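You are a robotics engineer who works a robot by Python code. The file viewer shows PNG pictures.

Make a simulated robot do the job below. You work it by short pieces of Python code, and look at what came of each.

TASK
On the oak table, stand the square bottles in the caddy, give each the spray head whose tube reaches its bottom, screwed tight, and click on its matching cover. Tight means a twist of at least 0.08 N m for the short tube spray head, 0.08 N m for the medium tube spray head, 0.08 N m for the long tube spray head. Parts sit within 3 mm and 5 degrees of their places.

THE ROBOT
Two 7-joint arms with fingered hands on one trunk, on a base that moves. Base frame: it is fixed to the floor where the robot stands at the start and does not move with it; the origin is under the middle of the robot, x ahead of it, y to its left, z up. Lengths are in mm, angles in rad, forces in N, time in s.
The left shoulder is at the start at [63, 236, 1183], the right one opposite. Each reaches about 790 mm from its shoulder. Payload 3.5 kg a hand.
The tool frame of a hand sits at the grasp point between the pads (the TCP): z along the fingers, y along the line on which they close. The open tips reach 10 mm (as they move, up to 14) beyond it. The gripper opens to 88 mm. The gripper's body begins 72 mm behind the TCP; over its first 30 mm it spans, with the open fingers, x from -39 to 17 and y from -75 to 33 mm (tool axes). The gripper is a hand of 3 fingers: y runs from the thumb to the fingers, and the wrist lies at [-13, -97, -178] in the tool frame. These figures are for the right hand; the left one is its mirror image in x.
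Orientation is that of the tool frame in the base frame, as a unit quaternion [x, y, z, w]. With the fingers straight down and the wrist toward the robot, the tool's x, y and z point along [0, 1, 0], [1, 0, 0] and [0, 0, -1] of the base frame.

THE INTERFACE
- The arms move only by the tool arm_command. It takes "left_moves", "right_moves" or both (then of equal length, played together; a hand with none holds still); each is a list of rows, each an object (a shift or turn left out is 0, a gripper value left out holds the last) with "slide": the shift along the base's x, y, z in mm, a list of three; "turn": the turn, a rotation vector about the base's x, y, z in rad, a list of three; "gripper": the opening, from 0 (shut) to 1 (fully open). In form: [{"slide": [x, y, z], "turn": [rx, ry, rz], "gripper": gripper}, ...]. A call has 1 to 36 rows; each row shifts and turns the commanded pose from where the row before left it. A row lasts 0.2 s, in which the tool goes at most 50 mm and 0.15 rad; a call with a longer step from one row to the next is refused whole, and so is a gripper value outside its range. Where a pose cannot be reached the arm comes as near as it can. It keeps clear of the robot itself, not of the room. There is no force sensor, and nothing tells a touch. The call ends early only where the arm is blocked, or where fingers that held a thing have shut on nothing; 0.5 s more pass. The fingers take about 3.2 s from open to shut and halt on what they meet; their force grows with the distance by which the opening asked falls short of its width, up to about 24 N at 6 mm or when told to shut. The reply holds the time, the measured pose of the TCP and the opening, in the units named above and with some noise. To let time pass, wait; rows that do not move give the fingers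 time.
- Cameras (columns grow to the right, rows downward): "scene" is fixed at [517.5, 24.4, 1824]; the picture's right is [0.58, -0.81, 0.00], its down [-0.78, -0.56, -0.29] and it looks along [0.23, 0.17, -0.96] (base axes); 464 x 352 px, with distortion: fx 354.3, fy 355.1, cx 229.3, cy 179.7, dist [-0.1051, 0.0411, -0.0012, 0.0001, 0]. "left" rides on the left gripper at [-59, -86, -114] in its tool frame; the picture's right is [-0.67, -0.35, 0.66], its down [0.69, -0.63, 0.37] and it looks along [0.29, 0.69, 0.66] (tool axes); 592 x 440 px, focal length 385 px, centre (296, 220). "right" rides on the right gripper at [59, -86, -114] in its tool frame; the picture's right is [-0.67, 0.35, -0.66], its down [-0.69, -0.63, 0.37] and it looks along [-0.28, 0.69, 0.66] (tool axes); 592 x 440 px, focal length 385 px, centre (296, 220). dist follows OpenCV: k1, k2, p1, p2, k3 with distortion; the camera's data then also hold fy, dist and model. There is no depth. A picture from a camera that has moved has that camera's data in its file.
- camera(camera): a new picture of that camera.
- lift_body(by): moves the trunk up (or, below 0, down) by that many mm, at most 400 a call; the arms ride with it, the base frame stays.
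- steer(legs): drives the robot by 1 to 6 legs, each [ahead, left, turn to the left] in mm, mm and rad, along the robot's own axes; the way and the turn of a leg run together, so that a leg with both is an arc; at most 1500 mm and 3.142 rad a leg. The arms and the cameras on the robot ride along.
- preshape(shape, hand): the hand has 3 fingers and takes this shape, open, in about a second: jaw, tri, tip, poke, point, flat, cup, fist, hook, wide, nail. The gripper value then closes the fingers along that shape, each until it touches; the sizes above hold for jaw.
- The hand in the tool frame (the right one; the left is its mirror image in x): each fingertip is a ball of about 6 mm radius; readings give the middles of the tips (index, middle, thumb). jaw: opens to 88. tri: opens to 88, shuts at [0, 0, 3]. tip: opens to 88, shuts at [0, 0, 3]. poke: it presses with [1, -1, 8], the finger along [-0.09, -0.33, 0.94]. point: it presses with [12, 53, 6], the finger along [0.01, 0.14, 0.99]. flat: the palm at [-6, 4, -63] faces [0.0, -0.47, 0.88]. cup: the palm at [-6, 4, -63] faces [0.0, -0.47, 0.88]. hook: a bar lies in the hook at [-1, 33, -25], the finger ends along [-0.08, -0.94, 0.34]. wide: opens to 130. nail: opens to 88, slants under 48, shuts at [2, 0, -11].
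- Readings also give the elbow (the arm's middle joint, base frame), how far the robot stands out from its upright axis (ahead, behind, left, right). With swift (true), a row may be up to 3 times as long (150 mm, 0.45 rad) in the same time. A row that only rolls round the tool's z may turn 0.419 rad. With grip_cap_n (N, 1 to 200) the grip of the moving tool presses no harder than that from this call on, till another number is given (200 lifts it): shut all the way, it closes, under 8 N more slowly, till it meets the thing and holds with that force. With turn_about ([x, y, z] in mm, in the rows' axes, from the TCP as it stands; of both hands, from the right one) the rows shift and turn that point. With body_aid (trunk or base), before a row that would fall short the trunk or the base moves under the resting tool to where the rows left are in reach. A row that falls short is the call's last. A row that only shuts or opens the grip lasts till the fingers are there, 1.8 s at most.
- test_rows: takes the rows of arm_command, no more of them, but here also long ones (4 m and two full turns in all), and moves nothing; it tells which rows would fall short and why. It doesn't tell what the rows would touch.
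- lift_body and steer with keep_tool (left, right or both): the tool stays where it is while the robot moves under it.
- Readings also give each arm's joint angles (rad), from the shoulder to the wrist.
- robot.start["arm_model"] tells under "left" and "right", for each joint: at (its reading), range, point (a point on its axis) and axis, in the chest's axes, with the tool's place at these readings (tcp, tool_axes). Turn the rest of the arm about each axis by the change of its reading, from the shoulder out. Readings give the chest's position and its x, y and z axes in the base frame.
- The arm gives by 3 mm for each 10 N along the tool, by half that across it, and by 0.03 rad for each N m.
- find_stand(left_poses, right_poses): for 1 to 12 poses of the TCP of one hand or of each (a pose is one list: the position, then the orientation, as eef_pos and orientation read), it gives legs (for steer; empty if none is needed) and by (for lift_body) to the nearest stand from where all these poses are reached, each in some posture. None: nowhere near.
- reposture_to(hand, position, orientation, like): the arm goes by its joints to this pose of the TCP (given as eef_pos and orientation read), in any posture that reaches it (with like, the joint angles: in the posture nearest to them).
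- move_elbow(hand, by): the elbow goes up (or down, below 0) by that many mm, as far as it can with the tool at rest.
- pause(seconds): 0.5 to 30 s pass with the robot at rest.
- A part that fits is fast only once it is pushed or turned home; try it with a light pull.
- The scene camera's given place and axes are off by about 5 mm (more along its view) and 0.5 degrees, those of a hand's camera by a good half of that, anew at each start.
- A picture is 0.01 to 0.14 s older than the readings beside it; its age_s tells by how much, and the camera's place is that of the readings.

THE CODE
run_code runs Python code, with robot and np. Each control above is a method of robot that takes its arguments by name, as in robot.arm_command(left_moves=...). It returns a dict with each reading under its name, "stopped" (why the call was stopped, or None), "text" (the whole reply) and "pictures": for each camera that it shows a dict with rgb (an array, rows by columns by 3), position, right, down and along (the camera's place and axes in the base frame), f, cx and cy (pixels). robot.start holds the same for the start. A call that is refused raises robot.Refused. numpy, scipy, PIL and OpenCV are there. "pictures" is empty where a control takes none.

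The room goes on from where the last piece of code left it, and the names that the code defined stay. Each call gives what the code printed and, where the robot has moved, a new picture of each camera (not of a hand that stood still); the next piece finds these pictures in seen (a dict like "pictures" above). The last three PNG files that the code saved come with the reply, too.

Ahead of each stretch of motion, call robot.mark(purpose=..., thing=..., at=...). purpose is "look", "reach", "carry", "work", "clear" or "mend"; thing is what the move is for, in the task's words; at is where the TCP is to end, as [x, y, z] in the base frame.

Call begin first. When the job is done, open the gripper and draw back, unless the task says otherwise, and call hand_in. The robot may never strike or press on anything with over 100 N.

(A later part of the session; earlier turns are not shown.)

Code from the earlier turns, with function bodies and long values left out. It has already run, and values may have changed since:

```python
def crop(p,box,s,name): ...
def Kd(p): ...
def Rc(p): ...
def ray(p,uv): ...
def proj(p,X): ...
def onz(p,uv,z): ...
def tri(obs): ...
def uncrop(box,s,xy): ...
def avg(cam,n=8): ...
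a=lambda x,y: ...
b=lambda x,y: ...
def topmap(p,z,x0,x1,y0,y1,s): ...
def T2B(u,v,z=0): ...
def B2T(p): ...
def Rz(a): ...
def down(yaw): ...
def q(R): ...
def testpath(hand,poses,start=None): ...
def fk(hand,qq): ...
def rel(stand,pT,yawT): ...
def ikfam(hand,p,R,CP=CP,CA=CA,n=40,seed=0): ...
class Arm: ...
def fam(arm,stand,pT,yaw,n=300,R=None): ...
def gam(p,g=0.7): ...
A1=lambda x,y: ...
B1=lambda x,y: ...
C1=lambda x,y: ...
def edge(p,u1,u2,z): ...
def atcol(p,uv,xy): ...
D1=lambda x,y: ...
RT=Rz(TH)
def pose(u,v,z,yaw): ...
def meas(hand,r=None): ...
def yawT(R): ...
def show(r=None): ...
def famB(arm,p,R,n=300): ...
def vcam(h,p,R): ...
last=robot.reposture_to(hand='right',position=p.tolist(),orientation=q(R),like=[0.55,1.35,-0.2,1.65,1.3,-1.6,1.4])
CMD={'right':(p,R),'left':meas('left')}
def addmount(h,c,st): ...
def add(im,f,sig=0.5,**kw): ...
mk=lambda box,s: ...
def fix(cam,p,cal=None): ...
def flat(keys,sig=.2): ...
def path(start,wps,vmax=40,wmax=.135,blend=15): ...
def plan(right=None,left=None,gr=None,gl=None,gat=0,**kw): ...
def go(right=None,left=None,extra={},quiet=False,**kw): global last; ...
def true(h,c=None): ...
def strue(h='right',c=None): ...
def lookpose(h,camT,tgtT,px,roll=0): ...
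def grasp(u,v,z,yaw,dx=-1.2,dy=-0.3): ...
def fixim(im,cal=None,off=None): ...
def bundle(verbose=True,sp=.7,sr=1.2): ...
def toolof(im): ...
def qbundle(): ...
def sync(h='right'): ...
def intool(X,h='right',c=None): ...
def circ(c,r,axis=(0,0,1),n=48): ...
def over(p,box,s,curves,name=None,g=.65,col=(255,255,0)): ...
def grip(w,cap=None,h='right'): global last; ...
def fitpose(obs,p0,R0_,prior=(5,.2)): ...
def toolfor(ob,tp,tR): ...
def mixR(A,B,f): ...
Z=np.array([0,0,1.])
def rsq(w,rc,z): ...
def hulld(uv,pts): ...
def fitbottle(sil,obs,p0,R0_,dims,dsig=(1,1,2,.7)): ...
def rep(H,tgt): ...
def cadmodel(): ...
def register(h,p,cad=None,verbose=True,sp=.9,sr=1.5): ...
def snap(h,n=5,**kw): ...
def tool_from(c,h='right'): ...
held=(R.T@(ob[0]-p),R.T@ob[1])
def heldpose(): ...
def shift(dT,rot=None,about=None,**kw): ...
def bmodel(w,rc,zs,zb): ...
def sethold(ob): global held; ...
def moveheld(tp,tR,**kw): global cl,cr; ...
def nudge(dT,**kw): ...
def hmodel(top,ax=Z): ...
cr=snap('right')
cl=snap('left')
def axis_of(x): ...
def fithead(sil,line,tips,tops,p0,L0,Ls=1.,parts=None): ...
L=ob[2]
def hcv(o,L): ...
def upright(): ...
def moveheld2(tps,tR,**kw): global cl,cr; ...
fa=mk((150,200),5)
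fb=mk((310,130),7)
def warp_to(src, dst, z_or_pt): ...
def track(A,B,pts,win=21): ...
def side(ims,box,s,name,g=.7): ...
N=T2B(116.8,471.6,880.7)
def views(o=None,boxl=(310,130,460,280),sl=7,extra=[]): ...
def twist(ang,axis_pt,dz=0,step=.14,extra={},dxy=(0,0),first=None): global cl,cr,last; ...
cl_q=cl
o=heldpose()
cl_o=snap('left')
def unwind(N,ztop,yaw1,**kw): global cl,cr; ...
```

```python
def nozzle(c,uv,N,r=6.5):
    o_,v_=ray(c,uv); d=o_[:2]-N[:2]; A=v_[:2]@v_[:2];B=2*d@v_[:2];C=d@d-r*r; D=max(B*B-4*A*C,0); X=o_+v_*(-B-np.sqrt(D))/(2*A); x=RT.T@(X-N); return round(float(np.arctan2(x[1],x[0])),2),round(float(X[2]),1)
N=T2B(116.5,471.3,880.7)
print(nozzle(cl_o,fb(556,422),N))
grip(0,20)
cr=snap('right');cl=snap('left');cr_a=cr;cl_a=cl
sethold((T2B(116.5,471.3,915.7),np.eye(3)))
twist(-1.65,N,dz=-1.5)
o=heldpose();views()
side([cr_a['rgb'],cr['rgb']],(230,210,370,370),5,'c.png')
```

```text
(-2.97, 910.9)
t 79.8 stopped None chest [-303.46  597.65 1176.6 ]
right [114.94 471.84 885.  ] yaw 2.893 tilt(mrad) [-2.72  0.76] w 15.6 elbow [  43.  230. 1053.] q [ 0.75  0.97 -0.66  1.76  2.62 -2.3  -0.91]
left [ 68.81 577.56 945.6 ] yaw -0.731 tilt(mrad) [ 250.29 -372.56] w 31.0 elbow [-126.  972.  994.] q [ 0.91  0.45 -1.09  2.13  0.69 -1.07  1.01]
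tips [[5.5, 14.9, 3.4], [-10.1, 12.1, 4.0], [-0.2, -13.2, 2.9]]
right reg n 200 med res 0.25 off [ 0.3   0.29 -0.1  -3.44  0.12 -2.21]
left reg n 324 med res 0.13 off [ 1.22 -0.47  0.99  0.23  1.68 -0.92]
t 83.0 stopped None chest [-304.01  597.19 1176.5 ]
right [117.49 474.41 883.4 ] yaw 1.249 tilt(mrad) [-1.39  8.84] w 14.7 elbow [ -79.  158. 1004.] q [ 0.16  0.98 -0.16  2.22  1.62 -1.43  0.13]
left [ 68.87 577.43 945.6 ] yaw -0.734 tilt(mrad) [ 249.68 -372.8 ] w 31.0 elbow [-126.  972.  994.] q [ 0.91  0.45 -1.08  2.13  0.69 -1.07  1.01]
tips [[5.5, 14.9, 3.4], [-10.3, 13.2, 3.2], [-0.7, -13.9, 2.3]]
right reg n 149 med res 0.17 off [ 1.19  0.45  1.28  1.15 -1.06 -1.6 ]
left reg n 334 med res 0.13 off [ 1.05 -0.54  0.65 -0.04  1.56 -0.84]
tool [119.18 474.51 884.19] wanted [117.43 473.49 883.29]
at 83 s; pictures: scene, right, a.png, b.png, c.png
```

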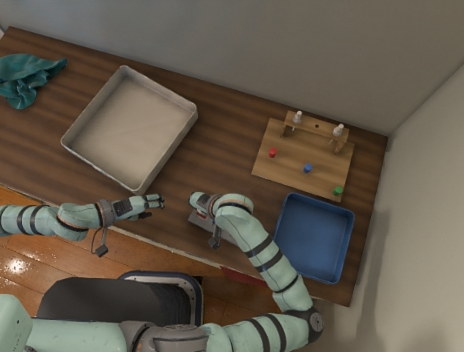

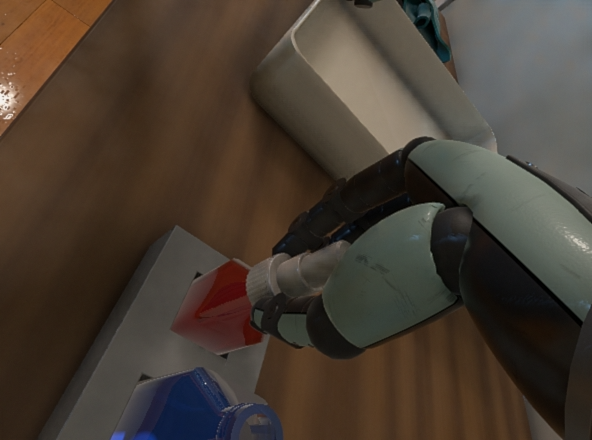

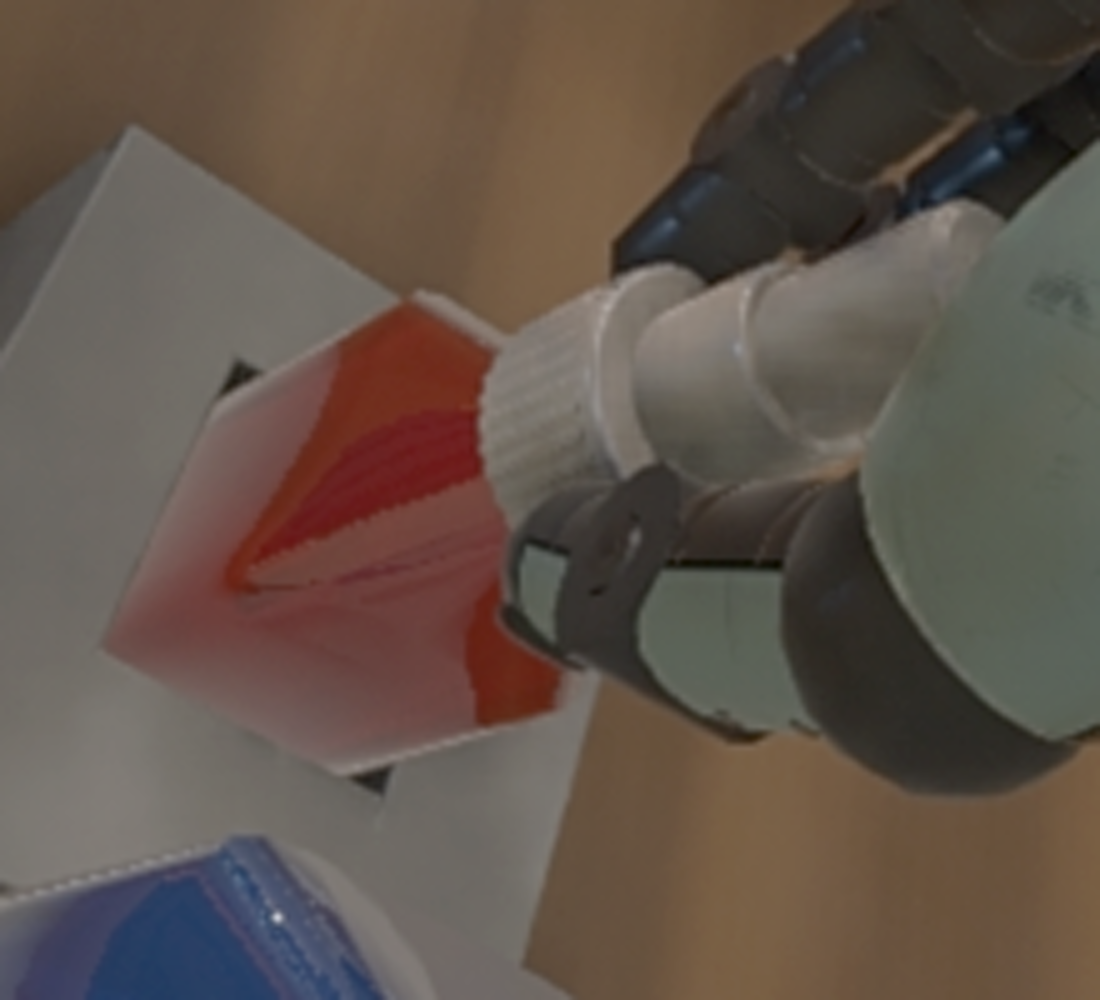

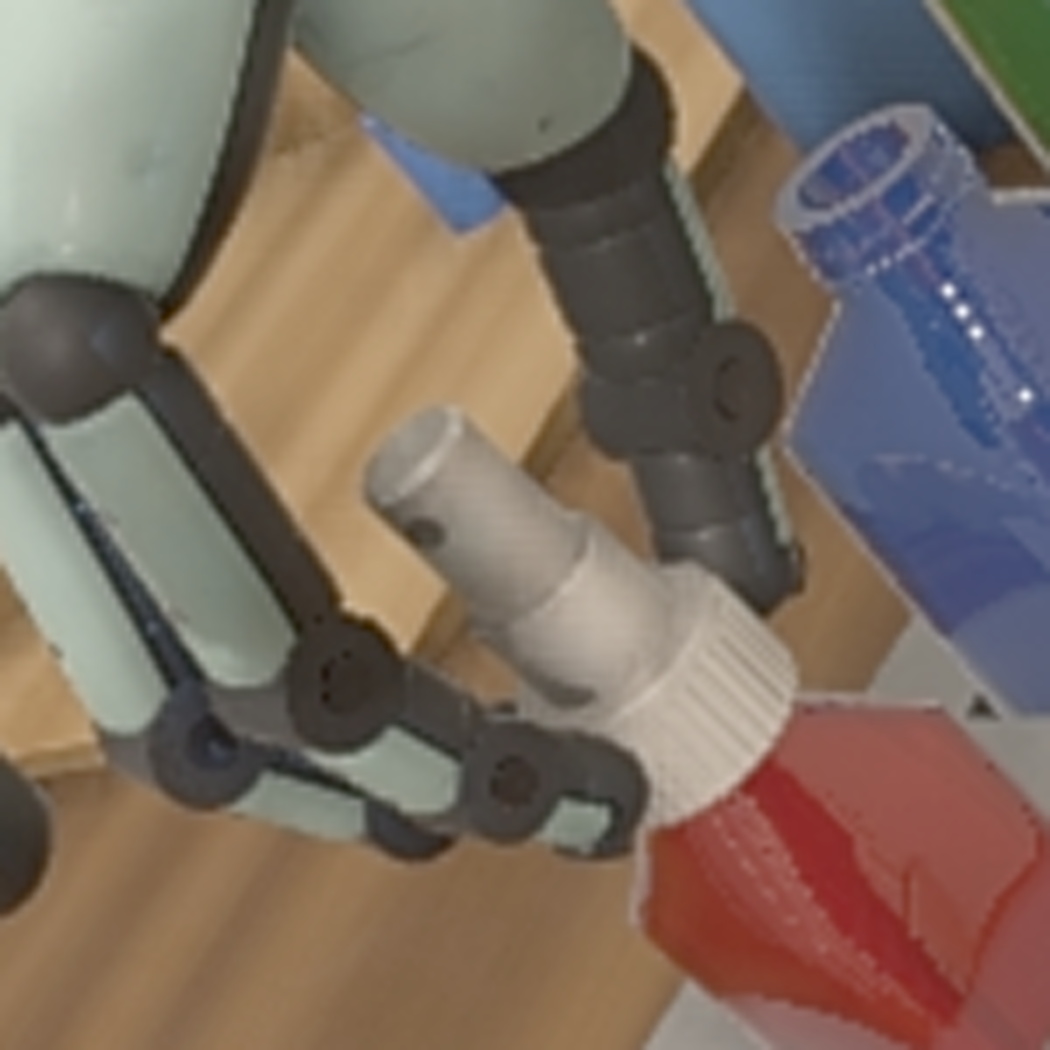

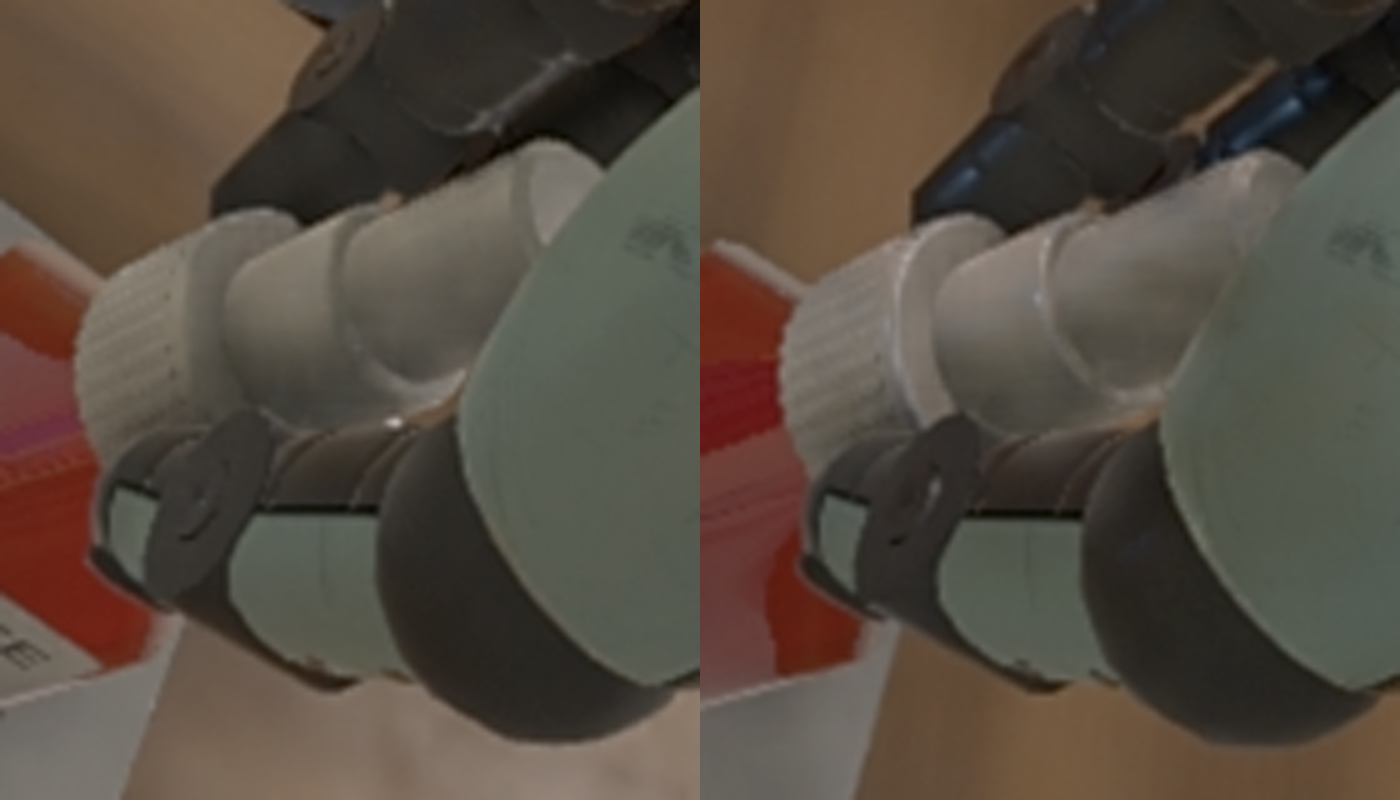

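```python
ob=fithead([(cr,'btn',[fa(*x) for x in [(965,199),(1000,217),(870,239)]]),(cr,'col',[fa(*x) for x in [(660,262),(580,296),(500,350),(479,420),(497,500)]]),
 (cl,'btn',[fb(*x) for x in [(363,480),(445,404),(515,468),(420,563)]]),(cl,'col',[fb(*x) for x in [(700,564),(755,615),(797,680),(750,777),(690,816)]])],[],[],[],N+35*Z,L)
sethold(ob);print(held[0],held[1][:,2]);print(nozzle(cl,fb(424,531),ob[0]-5*ob[1][:,2]))
```

```text
top [121.55 476.55 916.52] collar bottom [118.93 474.3  873.66] tip [115.67 471.49 820.25] tilt [61.16 52.6 ] L 96.5862556131775 sd [0.2  0.16 0.11] [7.11 5.65] 
res [ 0.3  0.3 -0.4  0.1 -0.1 -0.3  0.1 -0.  -0.3  0.7 -0.3 -0.1 -0.1  0.2  0.1  0.9  0.3]
[ -1.51   2.87 -32.32] [-0.04  0.07 -1.  ]
(1.84, 911.6)
at 83 s; pictures: none, as the robot has not moved
```

```python
def twist2(ang,N,dz):
    o=heldpose(); tp=np.array([N[0],N[1],o[0][2]+dz]); moveheld(tp,Rz(ang)@upright(),wmax=.13); show(); rep(43,N)
N=T2B(116.7,471.8,880.7)
twist2(-.55,N,-.4)
views(heldpose());crop(gam(cl),(310,130,460,280),7,'c.png')
```

```text
right reg n 170 med res 0.24 off [ 0.61 -0.06  0.41  0.93 -1.65 -0.36]
left reg n 332 med res 0.12 off [ 0.93 -0.52  0.55 -0.07  1.71 -0.84]
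t 84.5 stopped None chest [-305.39  596.78 1174.8 ]
right [114.59 471.74 881.8 ] yaw 0.700 tilt(mrad) [80.26 16.44] w 14.7 elbow [-124.  175.  964.] q [ 0.03  0.84 -0.15  2.43  1.07 -1.53  0.77]
left [ 68.62 577.62 945.7 ] yaw -0.734 tilt(mrad) [ 249.68 -372.8 ] w 31.0 elbow [-127.  971.  992.] q [ 0.91  0.45 -1.08  2.13  0.69 -1.07  1.01]
tips [[5.5, 14.9, 3.4], [-10.3, 13.2, 3.2], [-0.7, -13.9, 2.3]]
low end off [-0.79 -0.47 -7.39] yaw -0.846 up [2.2  0.09]
at 84 s; pictures: scene, right, a.png, b.png, c.png
```

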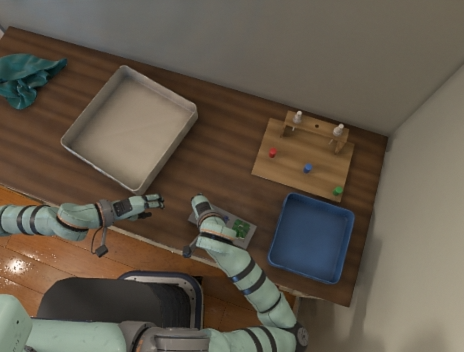

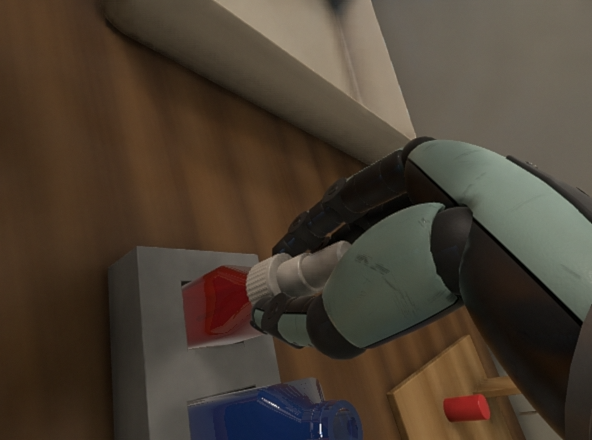

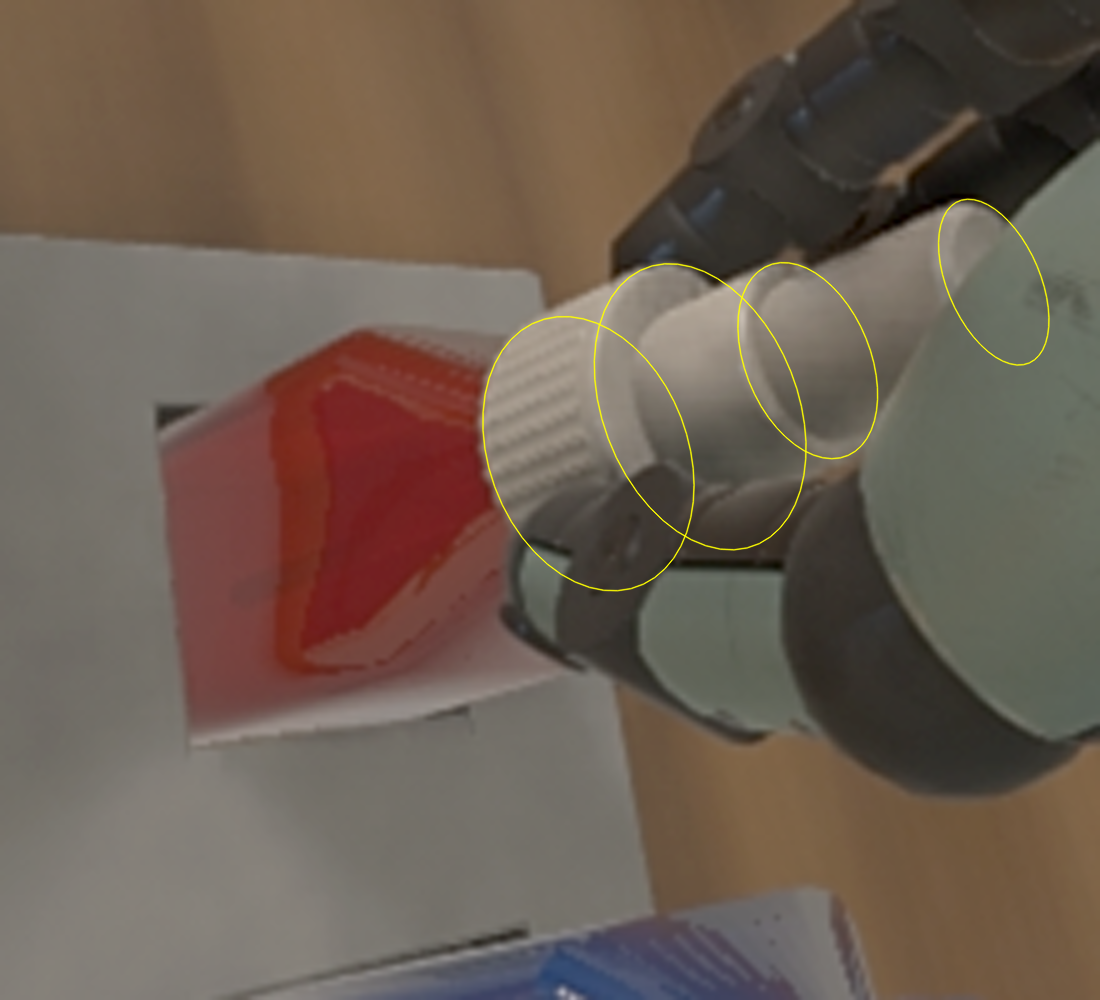

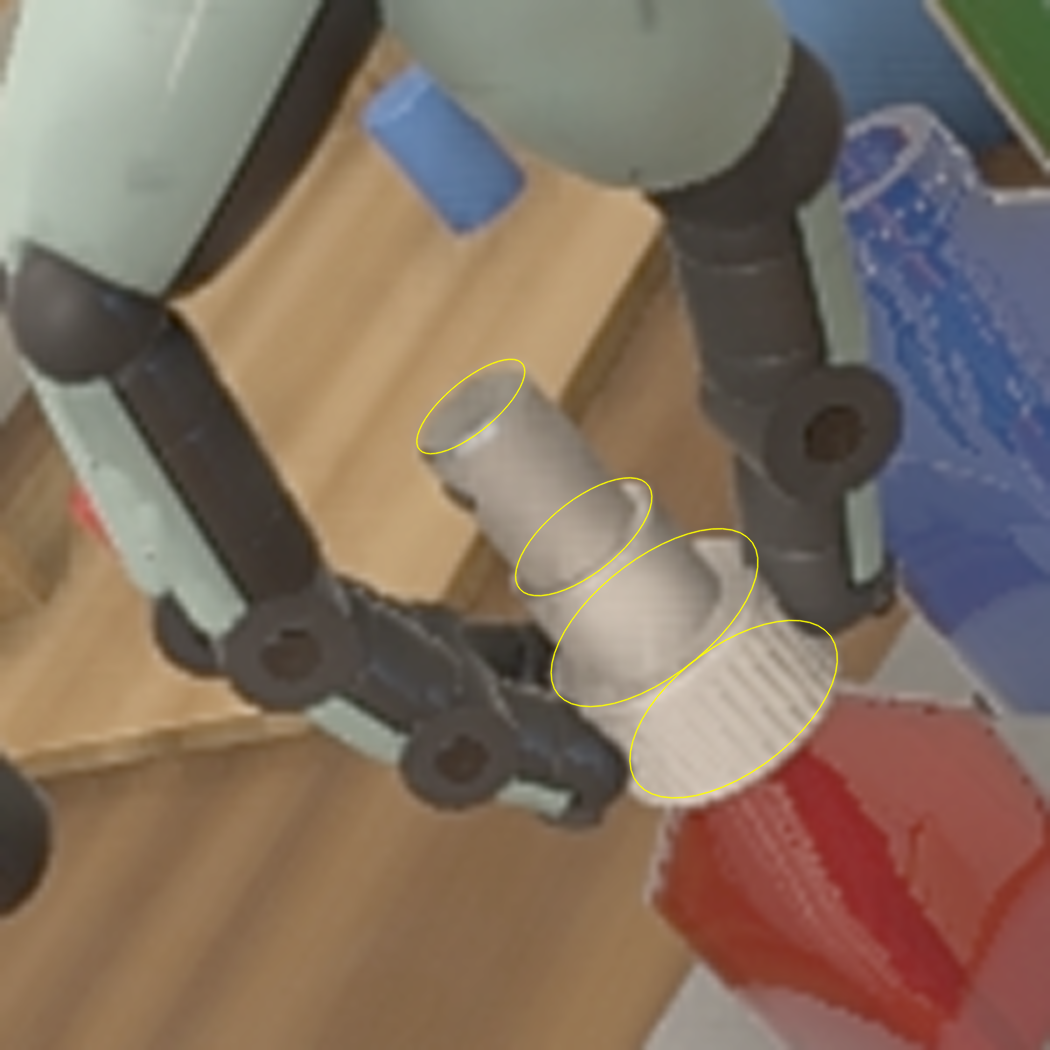

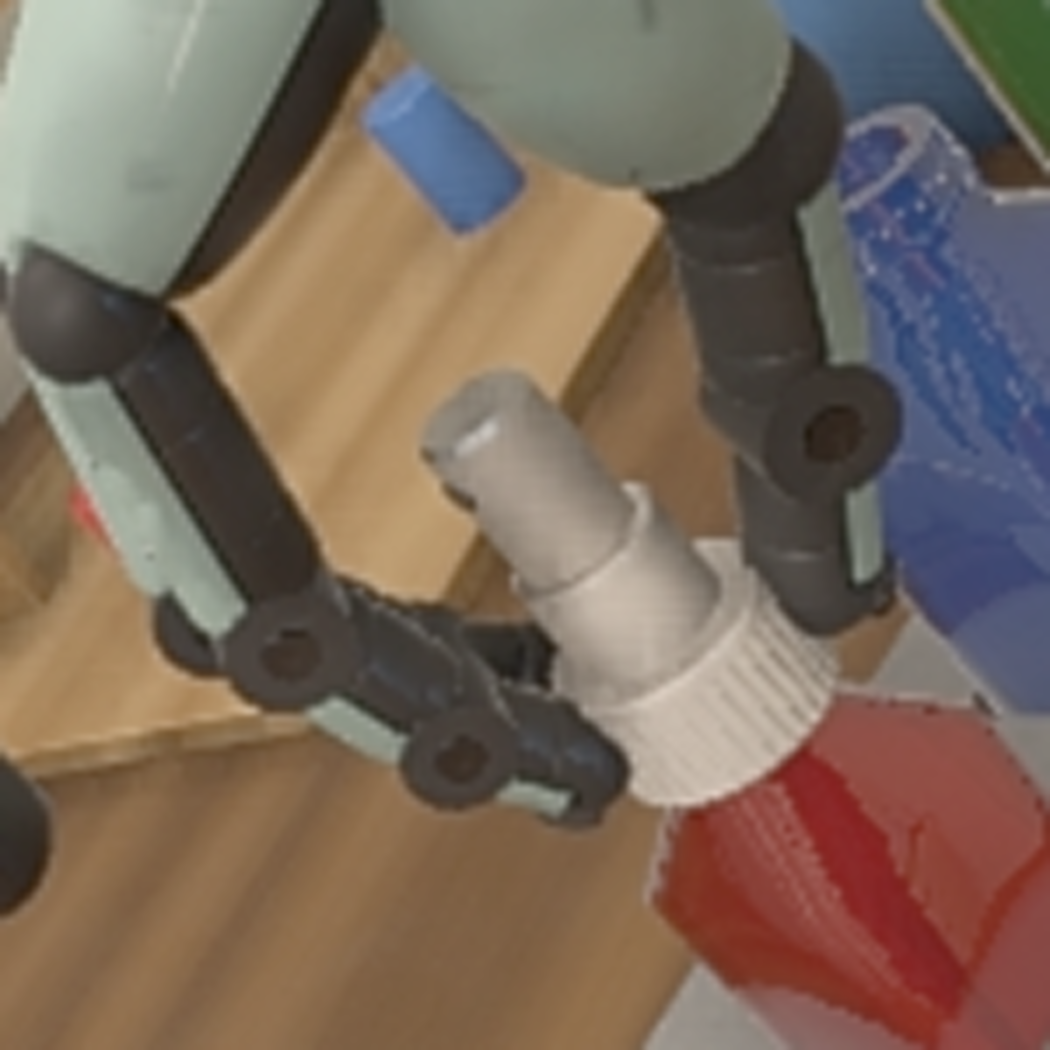

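```python
print(atcol(cl,fb(478,416),N));cr_a=cr;cl_a=cl
for ang in (-.62,-.5,-.4):
    try: twist2(ang,N,-.4);print('did',ang);break
    except RuntimeError as ex: print(str(ex)[:150])
views();side([cr_a['rgb'],cr['rgb']],(230,210,370,370),5,'c.png')
```

```text
(np.float64(914.8669200276634), np.float64(0.7800203894178532))
right reg n 168 med res 0.55 off [ 0.38  0.27  1.64  3.02  0.4  -1.23]
left reg n 333 med res 0.12 off [ 0.9  -0.52  0.32 -0.13  1.29 -0.79]
t 86.1 stopped None chest [-305.25  597.25 1174.8 ]
right [114.75 470.54 883.3 ] yaw 0.081 tilt(mrad) [ 70.32 -33.13] w 14.7 elbow [-132.  255.  904.] q [ 0.1   0.51 -0.28  2.48  0.77 -2.17  1.46]
left [ 68.64 578.03 945.7 ] yaw -0.731 tilt(mrad) [ 252.13 -372.  ] w 31.0 elbow [-127.  971.  992.] q [ 0.91  0.45 -1.08  2.13  0.69 -1.07  1.01]
tips [[5.5, 14.9, 3.4], [-10.3, 13.2, 3.2], [-0.7, -13.9, 2.3]]
low end off [ 0.11 -1.21 -9.91] yaw -1.464 up [ 4.44 -0.11]
did -0.62
at 86 s; pictures: scene, right, a.png, b.png, c.png
```

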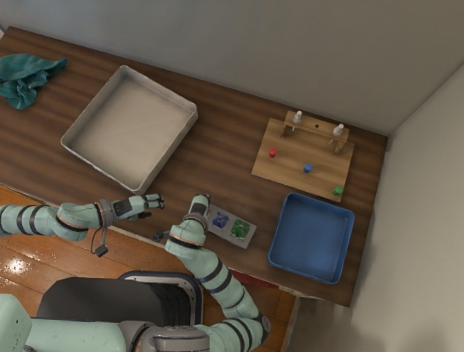

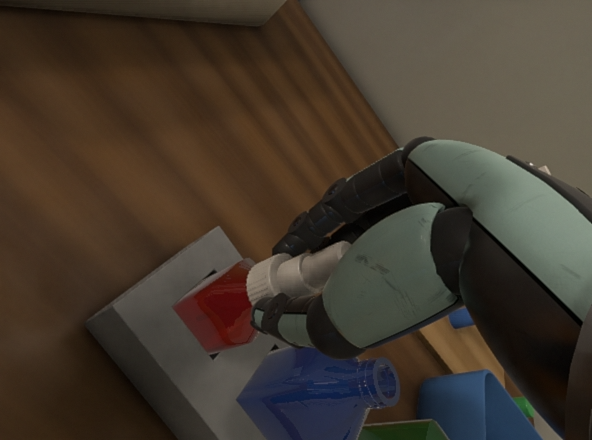

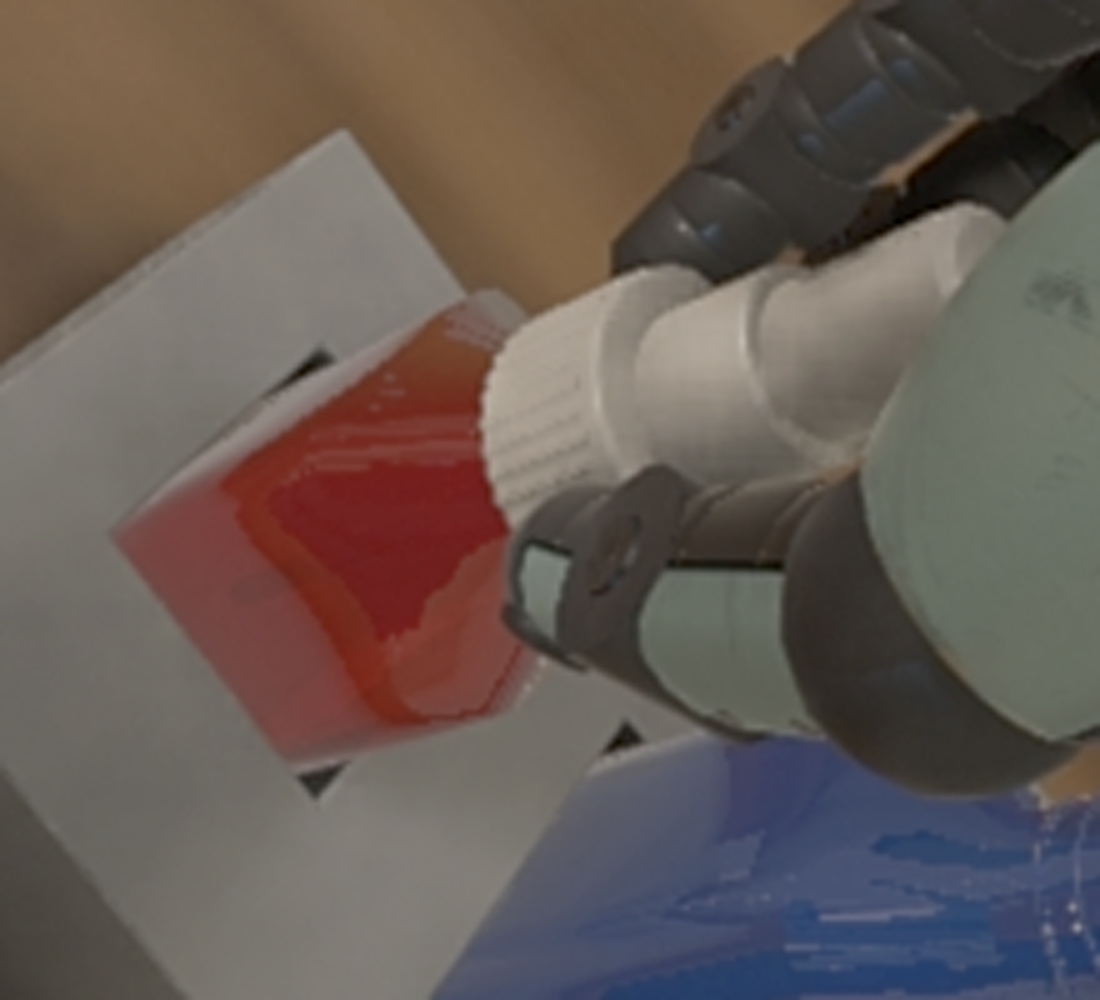

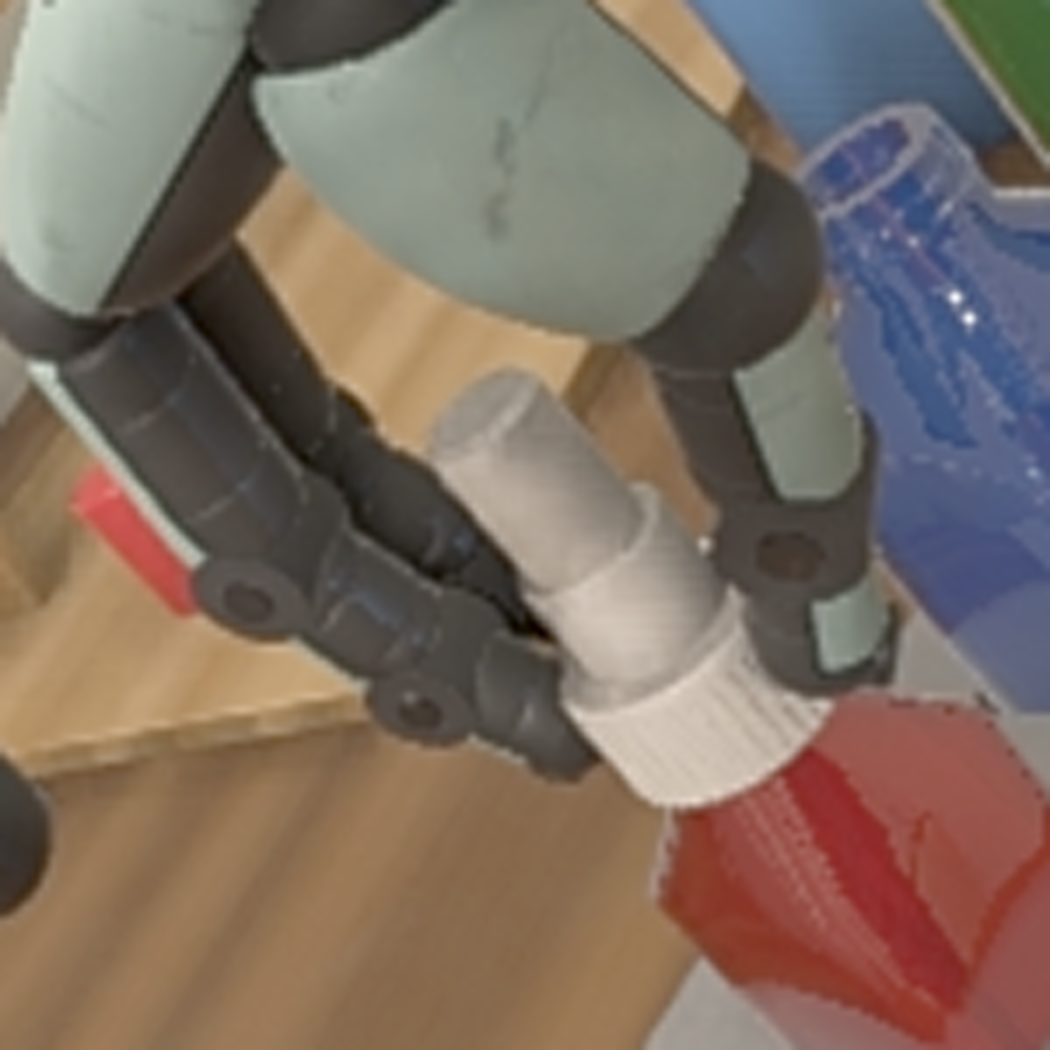

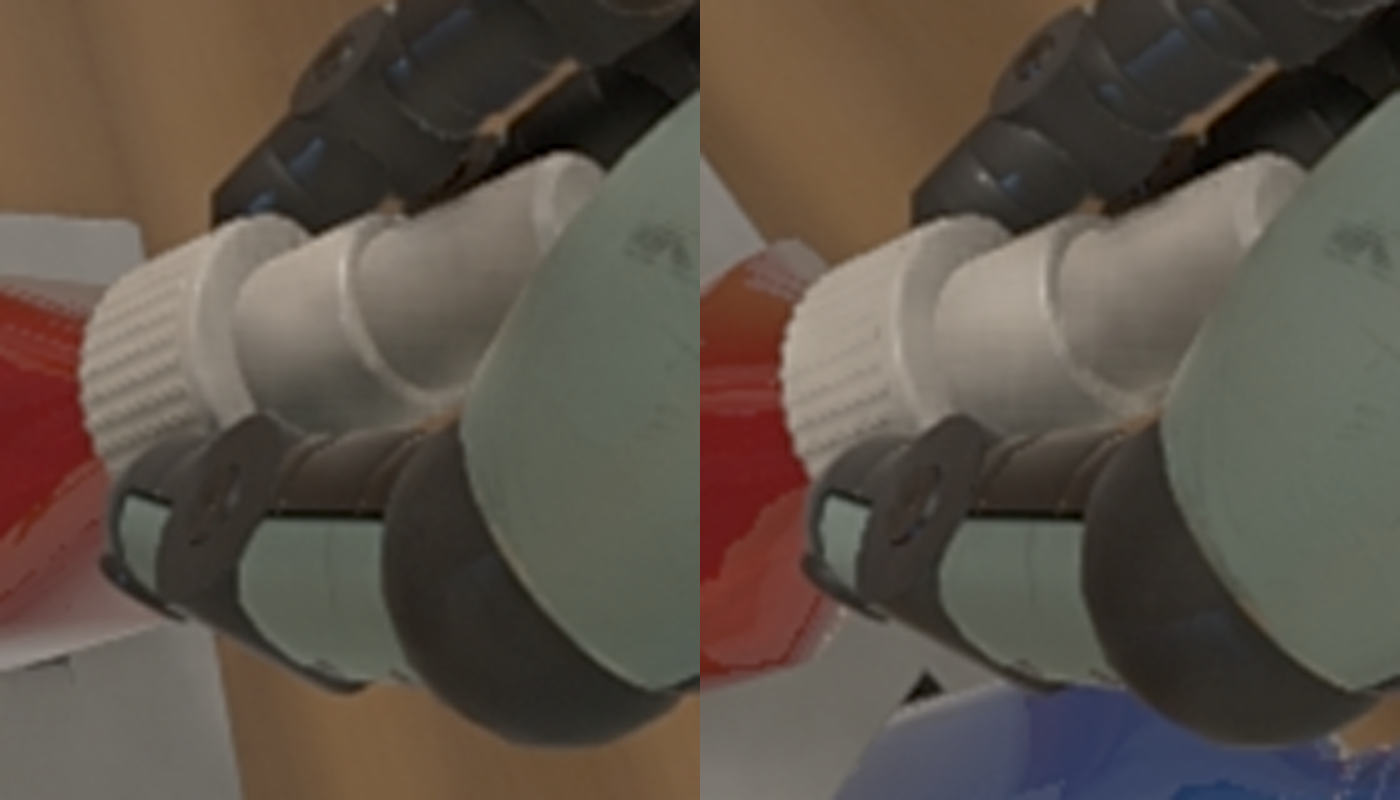

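```python
print(atcol(cl,fb(484,415),N))
def rewind(yaw1,dz=0,dxy=(0,0)):
    global cr,cl
    o=heldpose(); ang=yaw1-yawT(tool_from(cr)[1])
    grip(36)
    twist(ang,o[0]-36*o[1][:,2],dz=dz,step=.148,dxy=dxy); return rep(43,N)
e=rewind(2.9,dz=.8)
views(heldpose())
```

```text
(np.float64(914.5699478210199), np.float64(0.8837848351201507))
t 87.4 stopped None chest [-305.28  597.16 1174.8 ]
right [114.86 470.2  883.  ] yaw 0.083 tilt(mrad) [ 70.39 -33.09] w 34.5 elbow [-132.  252.  901.] q [ 0.1   0.51 -0.28  2.48  0.76 -2.16  1.46]
left [ 68.61 577.93 945.6 ] yaw -0.731 tilt(mrad) [ 252.13 -372.  ] w 31.0 elbow [-127.  971.  992.] q [ 0.91  0.45 -1.08  2.13  0.69 -1.07  1.01]
tips [[5.4, 23.8, 4.0], [-9.0, 24.5, 3.7], [0.1, -25.6, 2.4]]
t 92.0 stopped None chest [-304.25  596.43 1175.9 ]
right [117.14 471.18 881.2 ] yaw 2.901 tilt(mrad) [-59.37  55.85] w 34.9 elbow [  42.  230. 1055.] q [ 0.76  0.99 -0.69  1.7   2.67 -2.25 -1.02]
left [ 68.84 577.65 945.6 ] yaw -0.731 tilt(mrad) [ 252.13 -372.  ] w 31.0 elbow [-127.  971.  992.] q [ 0.91  0.45 -1.08  2.13  0.69 -1.07  1.01]
tips [[5.4, 23.8, 4.0], [-9.0, 24.5, 3.7], [0.1, -25.6, 2.4]]
right reg n 202 med res 0.25 off [ 1.2   0.18 -0.05 -2.45  0.87  1.57]
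left reg n 319 med res 0.12 off [ 1.17 -0.44  0.64  0.5   1.32 -0.7 ]
tool [116.79 471.62 881.68] wanted [117.19 470.22 882.12]
low end off [-0.22  0.19 -9.54] yaw 1.352 up [-5.29  0.01]
at 92 s; pictures: scene, right, a.png, b.png
```

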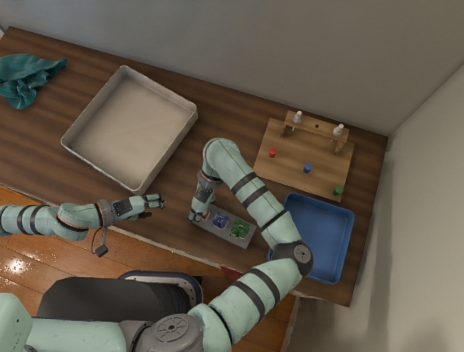

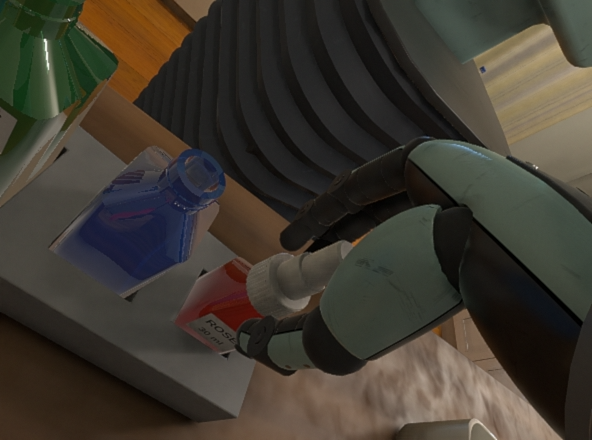

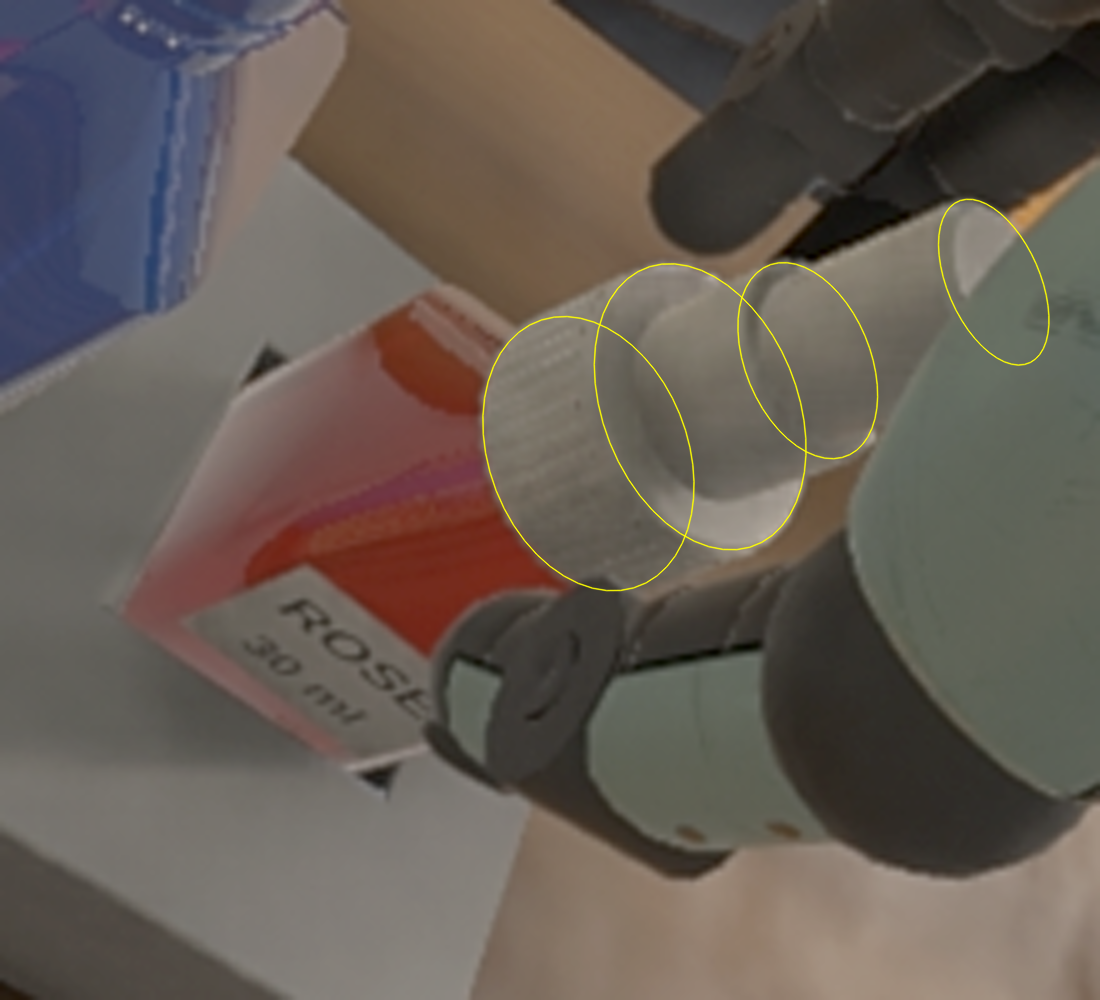

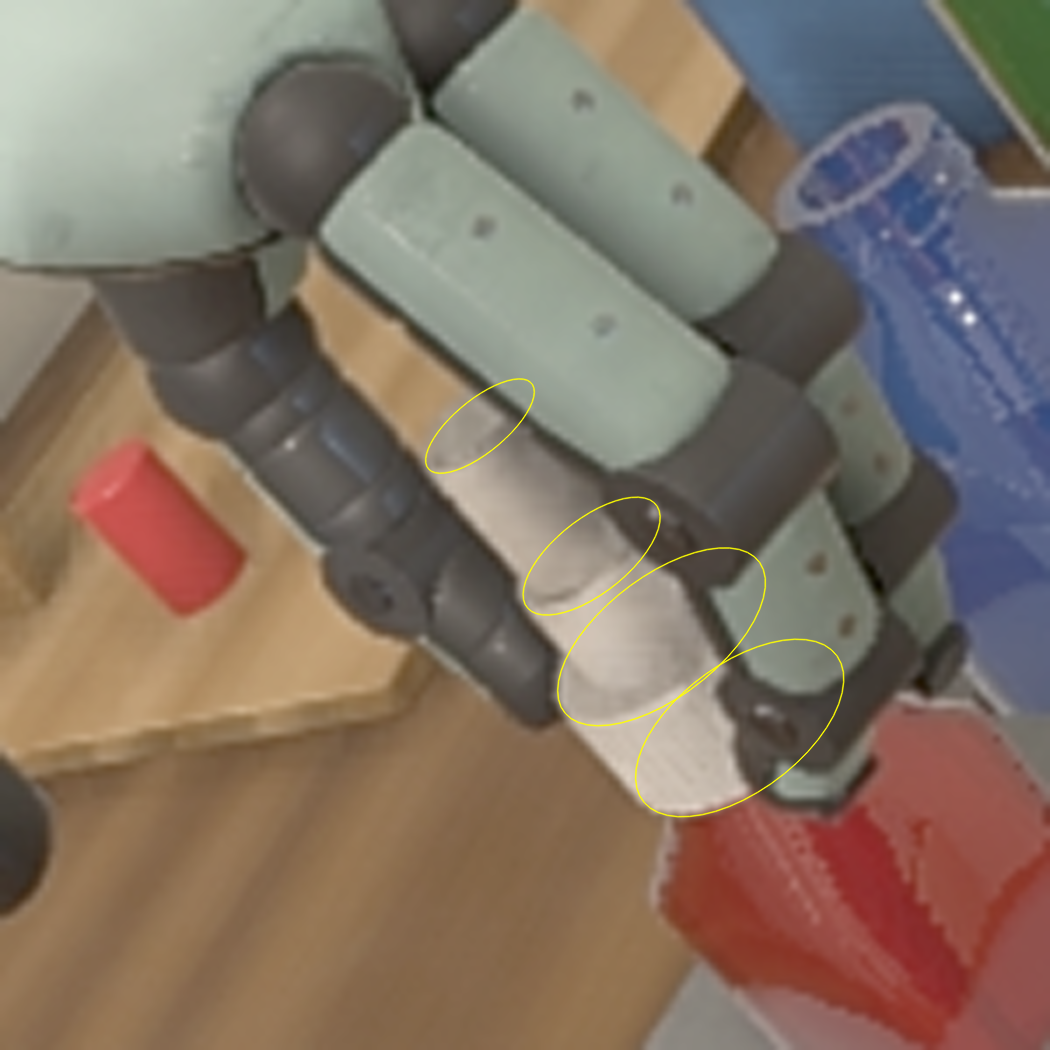

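```python
grip(0,20)
cr=snap('right');cl=snap('left');cr_a=cr;cl_a=cl
twist2(-1.1,N,-1.0)
views();side([cr_a['rgb'],cr['rgb']],(230,210,370,370),5,'c.png')
```

```text
t 93.6 stopped None chest [-304.49  596.29 1175.9 ]
right [116.77 470.98 881.3 ] yaw 2.898 tilt(mrad) [-58.31  54.21] w 14.5 elbow [  45.  226. 1056.] q [ 0.76  0.99 -0.69  1.71  2.67 -2.25 -1.02]
left [ 68.62 577.62 945.6 ] yaw -0.731 tilt(mrad) [ 252.13 -372.  ] w 31.0 elbow [-127.  971.  992.] q [ 0.91  0.45 -1.08  2.13  0.69 -1.07  1.01]
tips [[3.5, 12.8, 3.9], [-9.9, 12.1, 2.3], [-1.4, -15.6, 1.6]]
right reg n 202 med res 0.28 off [ 1.22 -0.21 -0.46 -2.72  0.37 -0.62]
left reg n 324 med res 0.14 off [ 1.22 -0.4   0.84  0.47  1.42 -0.86]
right reg n 159 med res 0.13 off [ 0.46  0.34 -0.21  0.48  0.14 -0.  ]
left reg n 334 med res 0.12 off [ 0.97 -0.57  0.49 -0.04  1.66 -0.94]
t 96.0 stopped None chest [-305.29  597.47 1175.8 ]
right [116.49 470.75 882.5 ] yaw 1.803 tilt(mrad) [24.65 83.17] w 13.8 elbow [ -52.  156. 1028.] q [ 0.28  1.08 -0.27  2.03  2.06 -1.46 -0.55]
left [ 68.71 577.59 945.6 ] yaw -0.731 tilt(mrad) [ 252.13 -372.  ] w 31.0 elbow [-127.  973.  990.] q [ 0.91  0.45 -1.08  2.13  0.69 -1.07  1.01]
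tips [[7.2, 12.3, 4.4], [-9.3, 12.4, 3.0], [0.4, -15.9, 3.0]]
low end off [ 0.48 -0.27 -9.03] yaw 0.256 up [-5.78 -5.21]
at 96 s; pictures: scene, right, a.png, b.png, c.png
```

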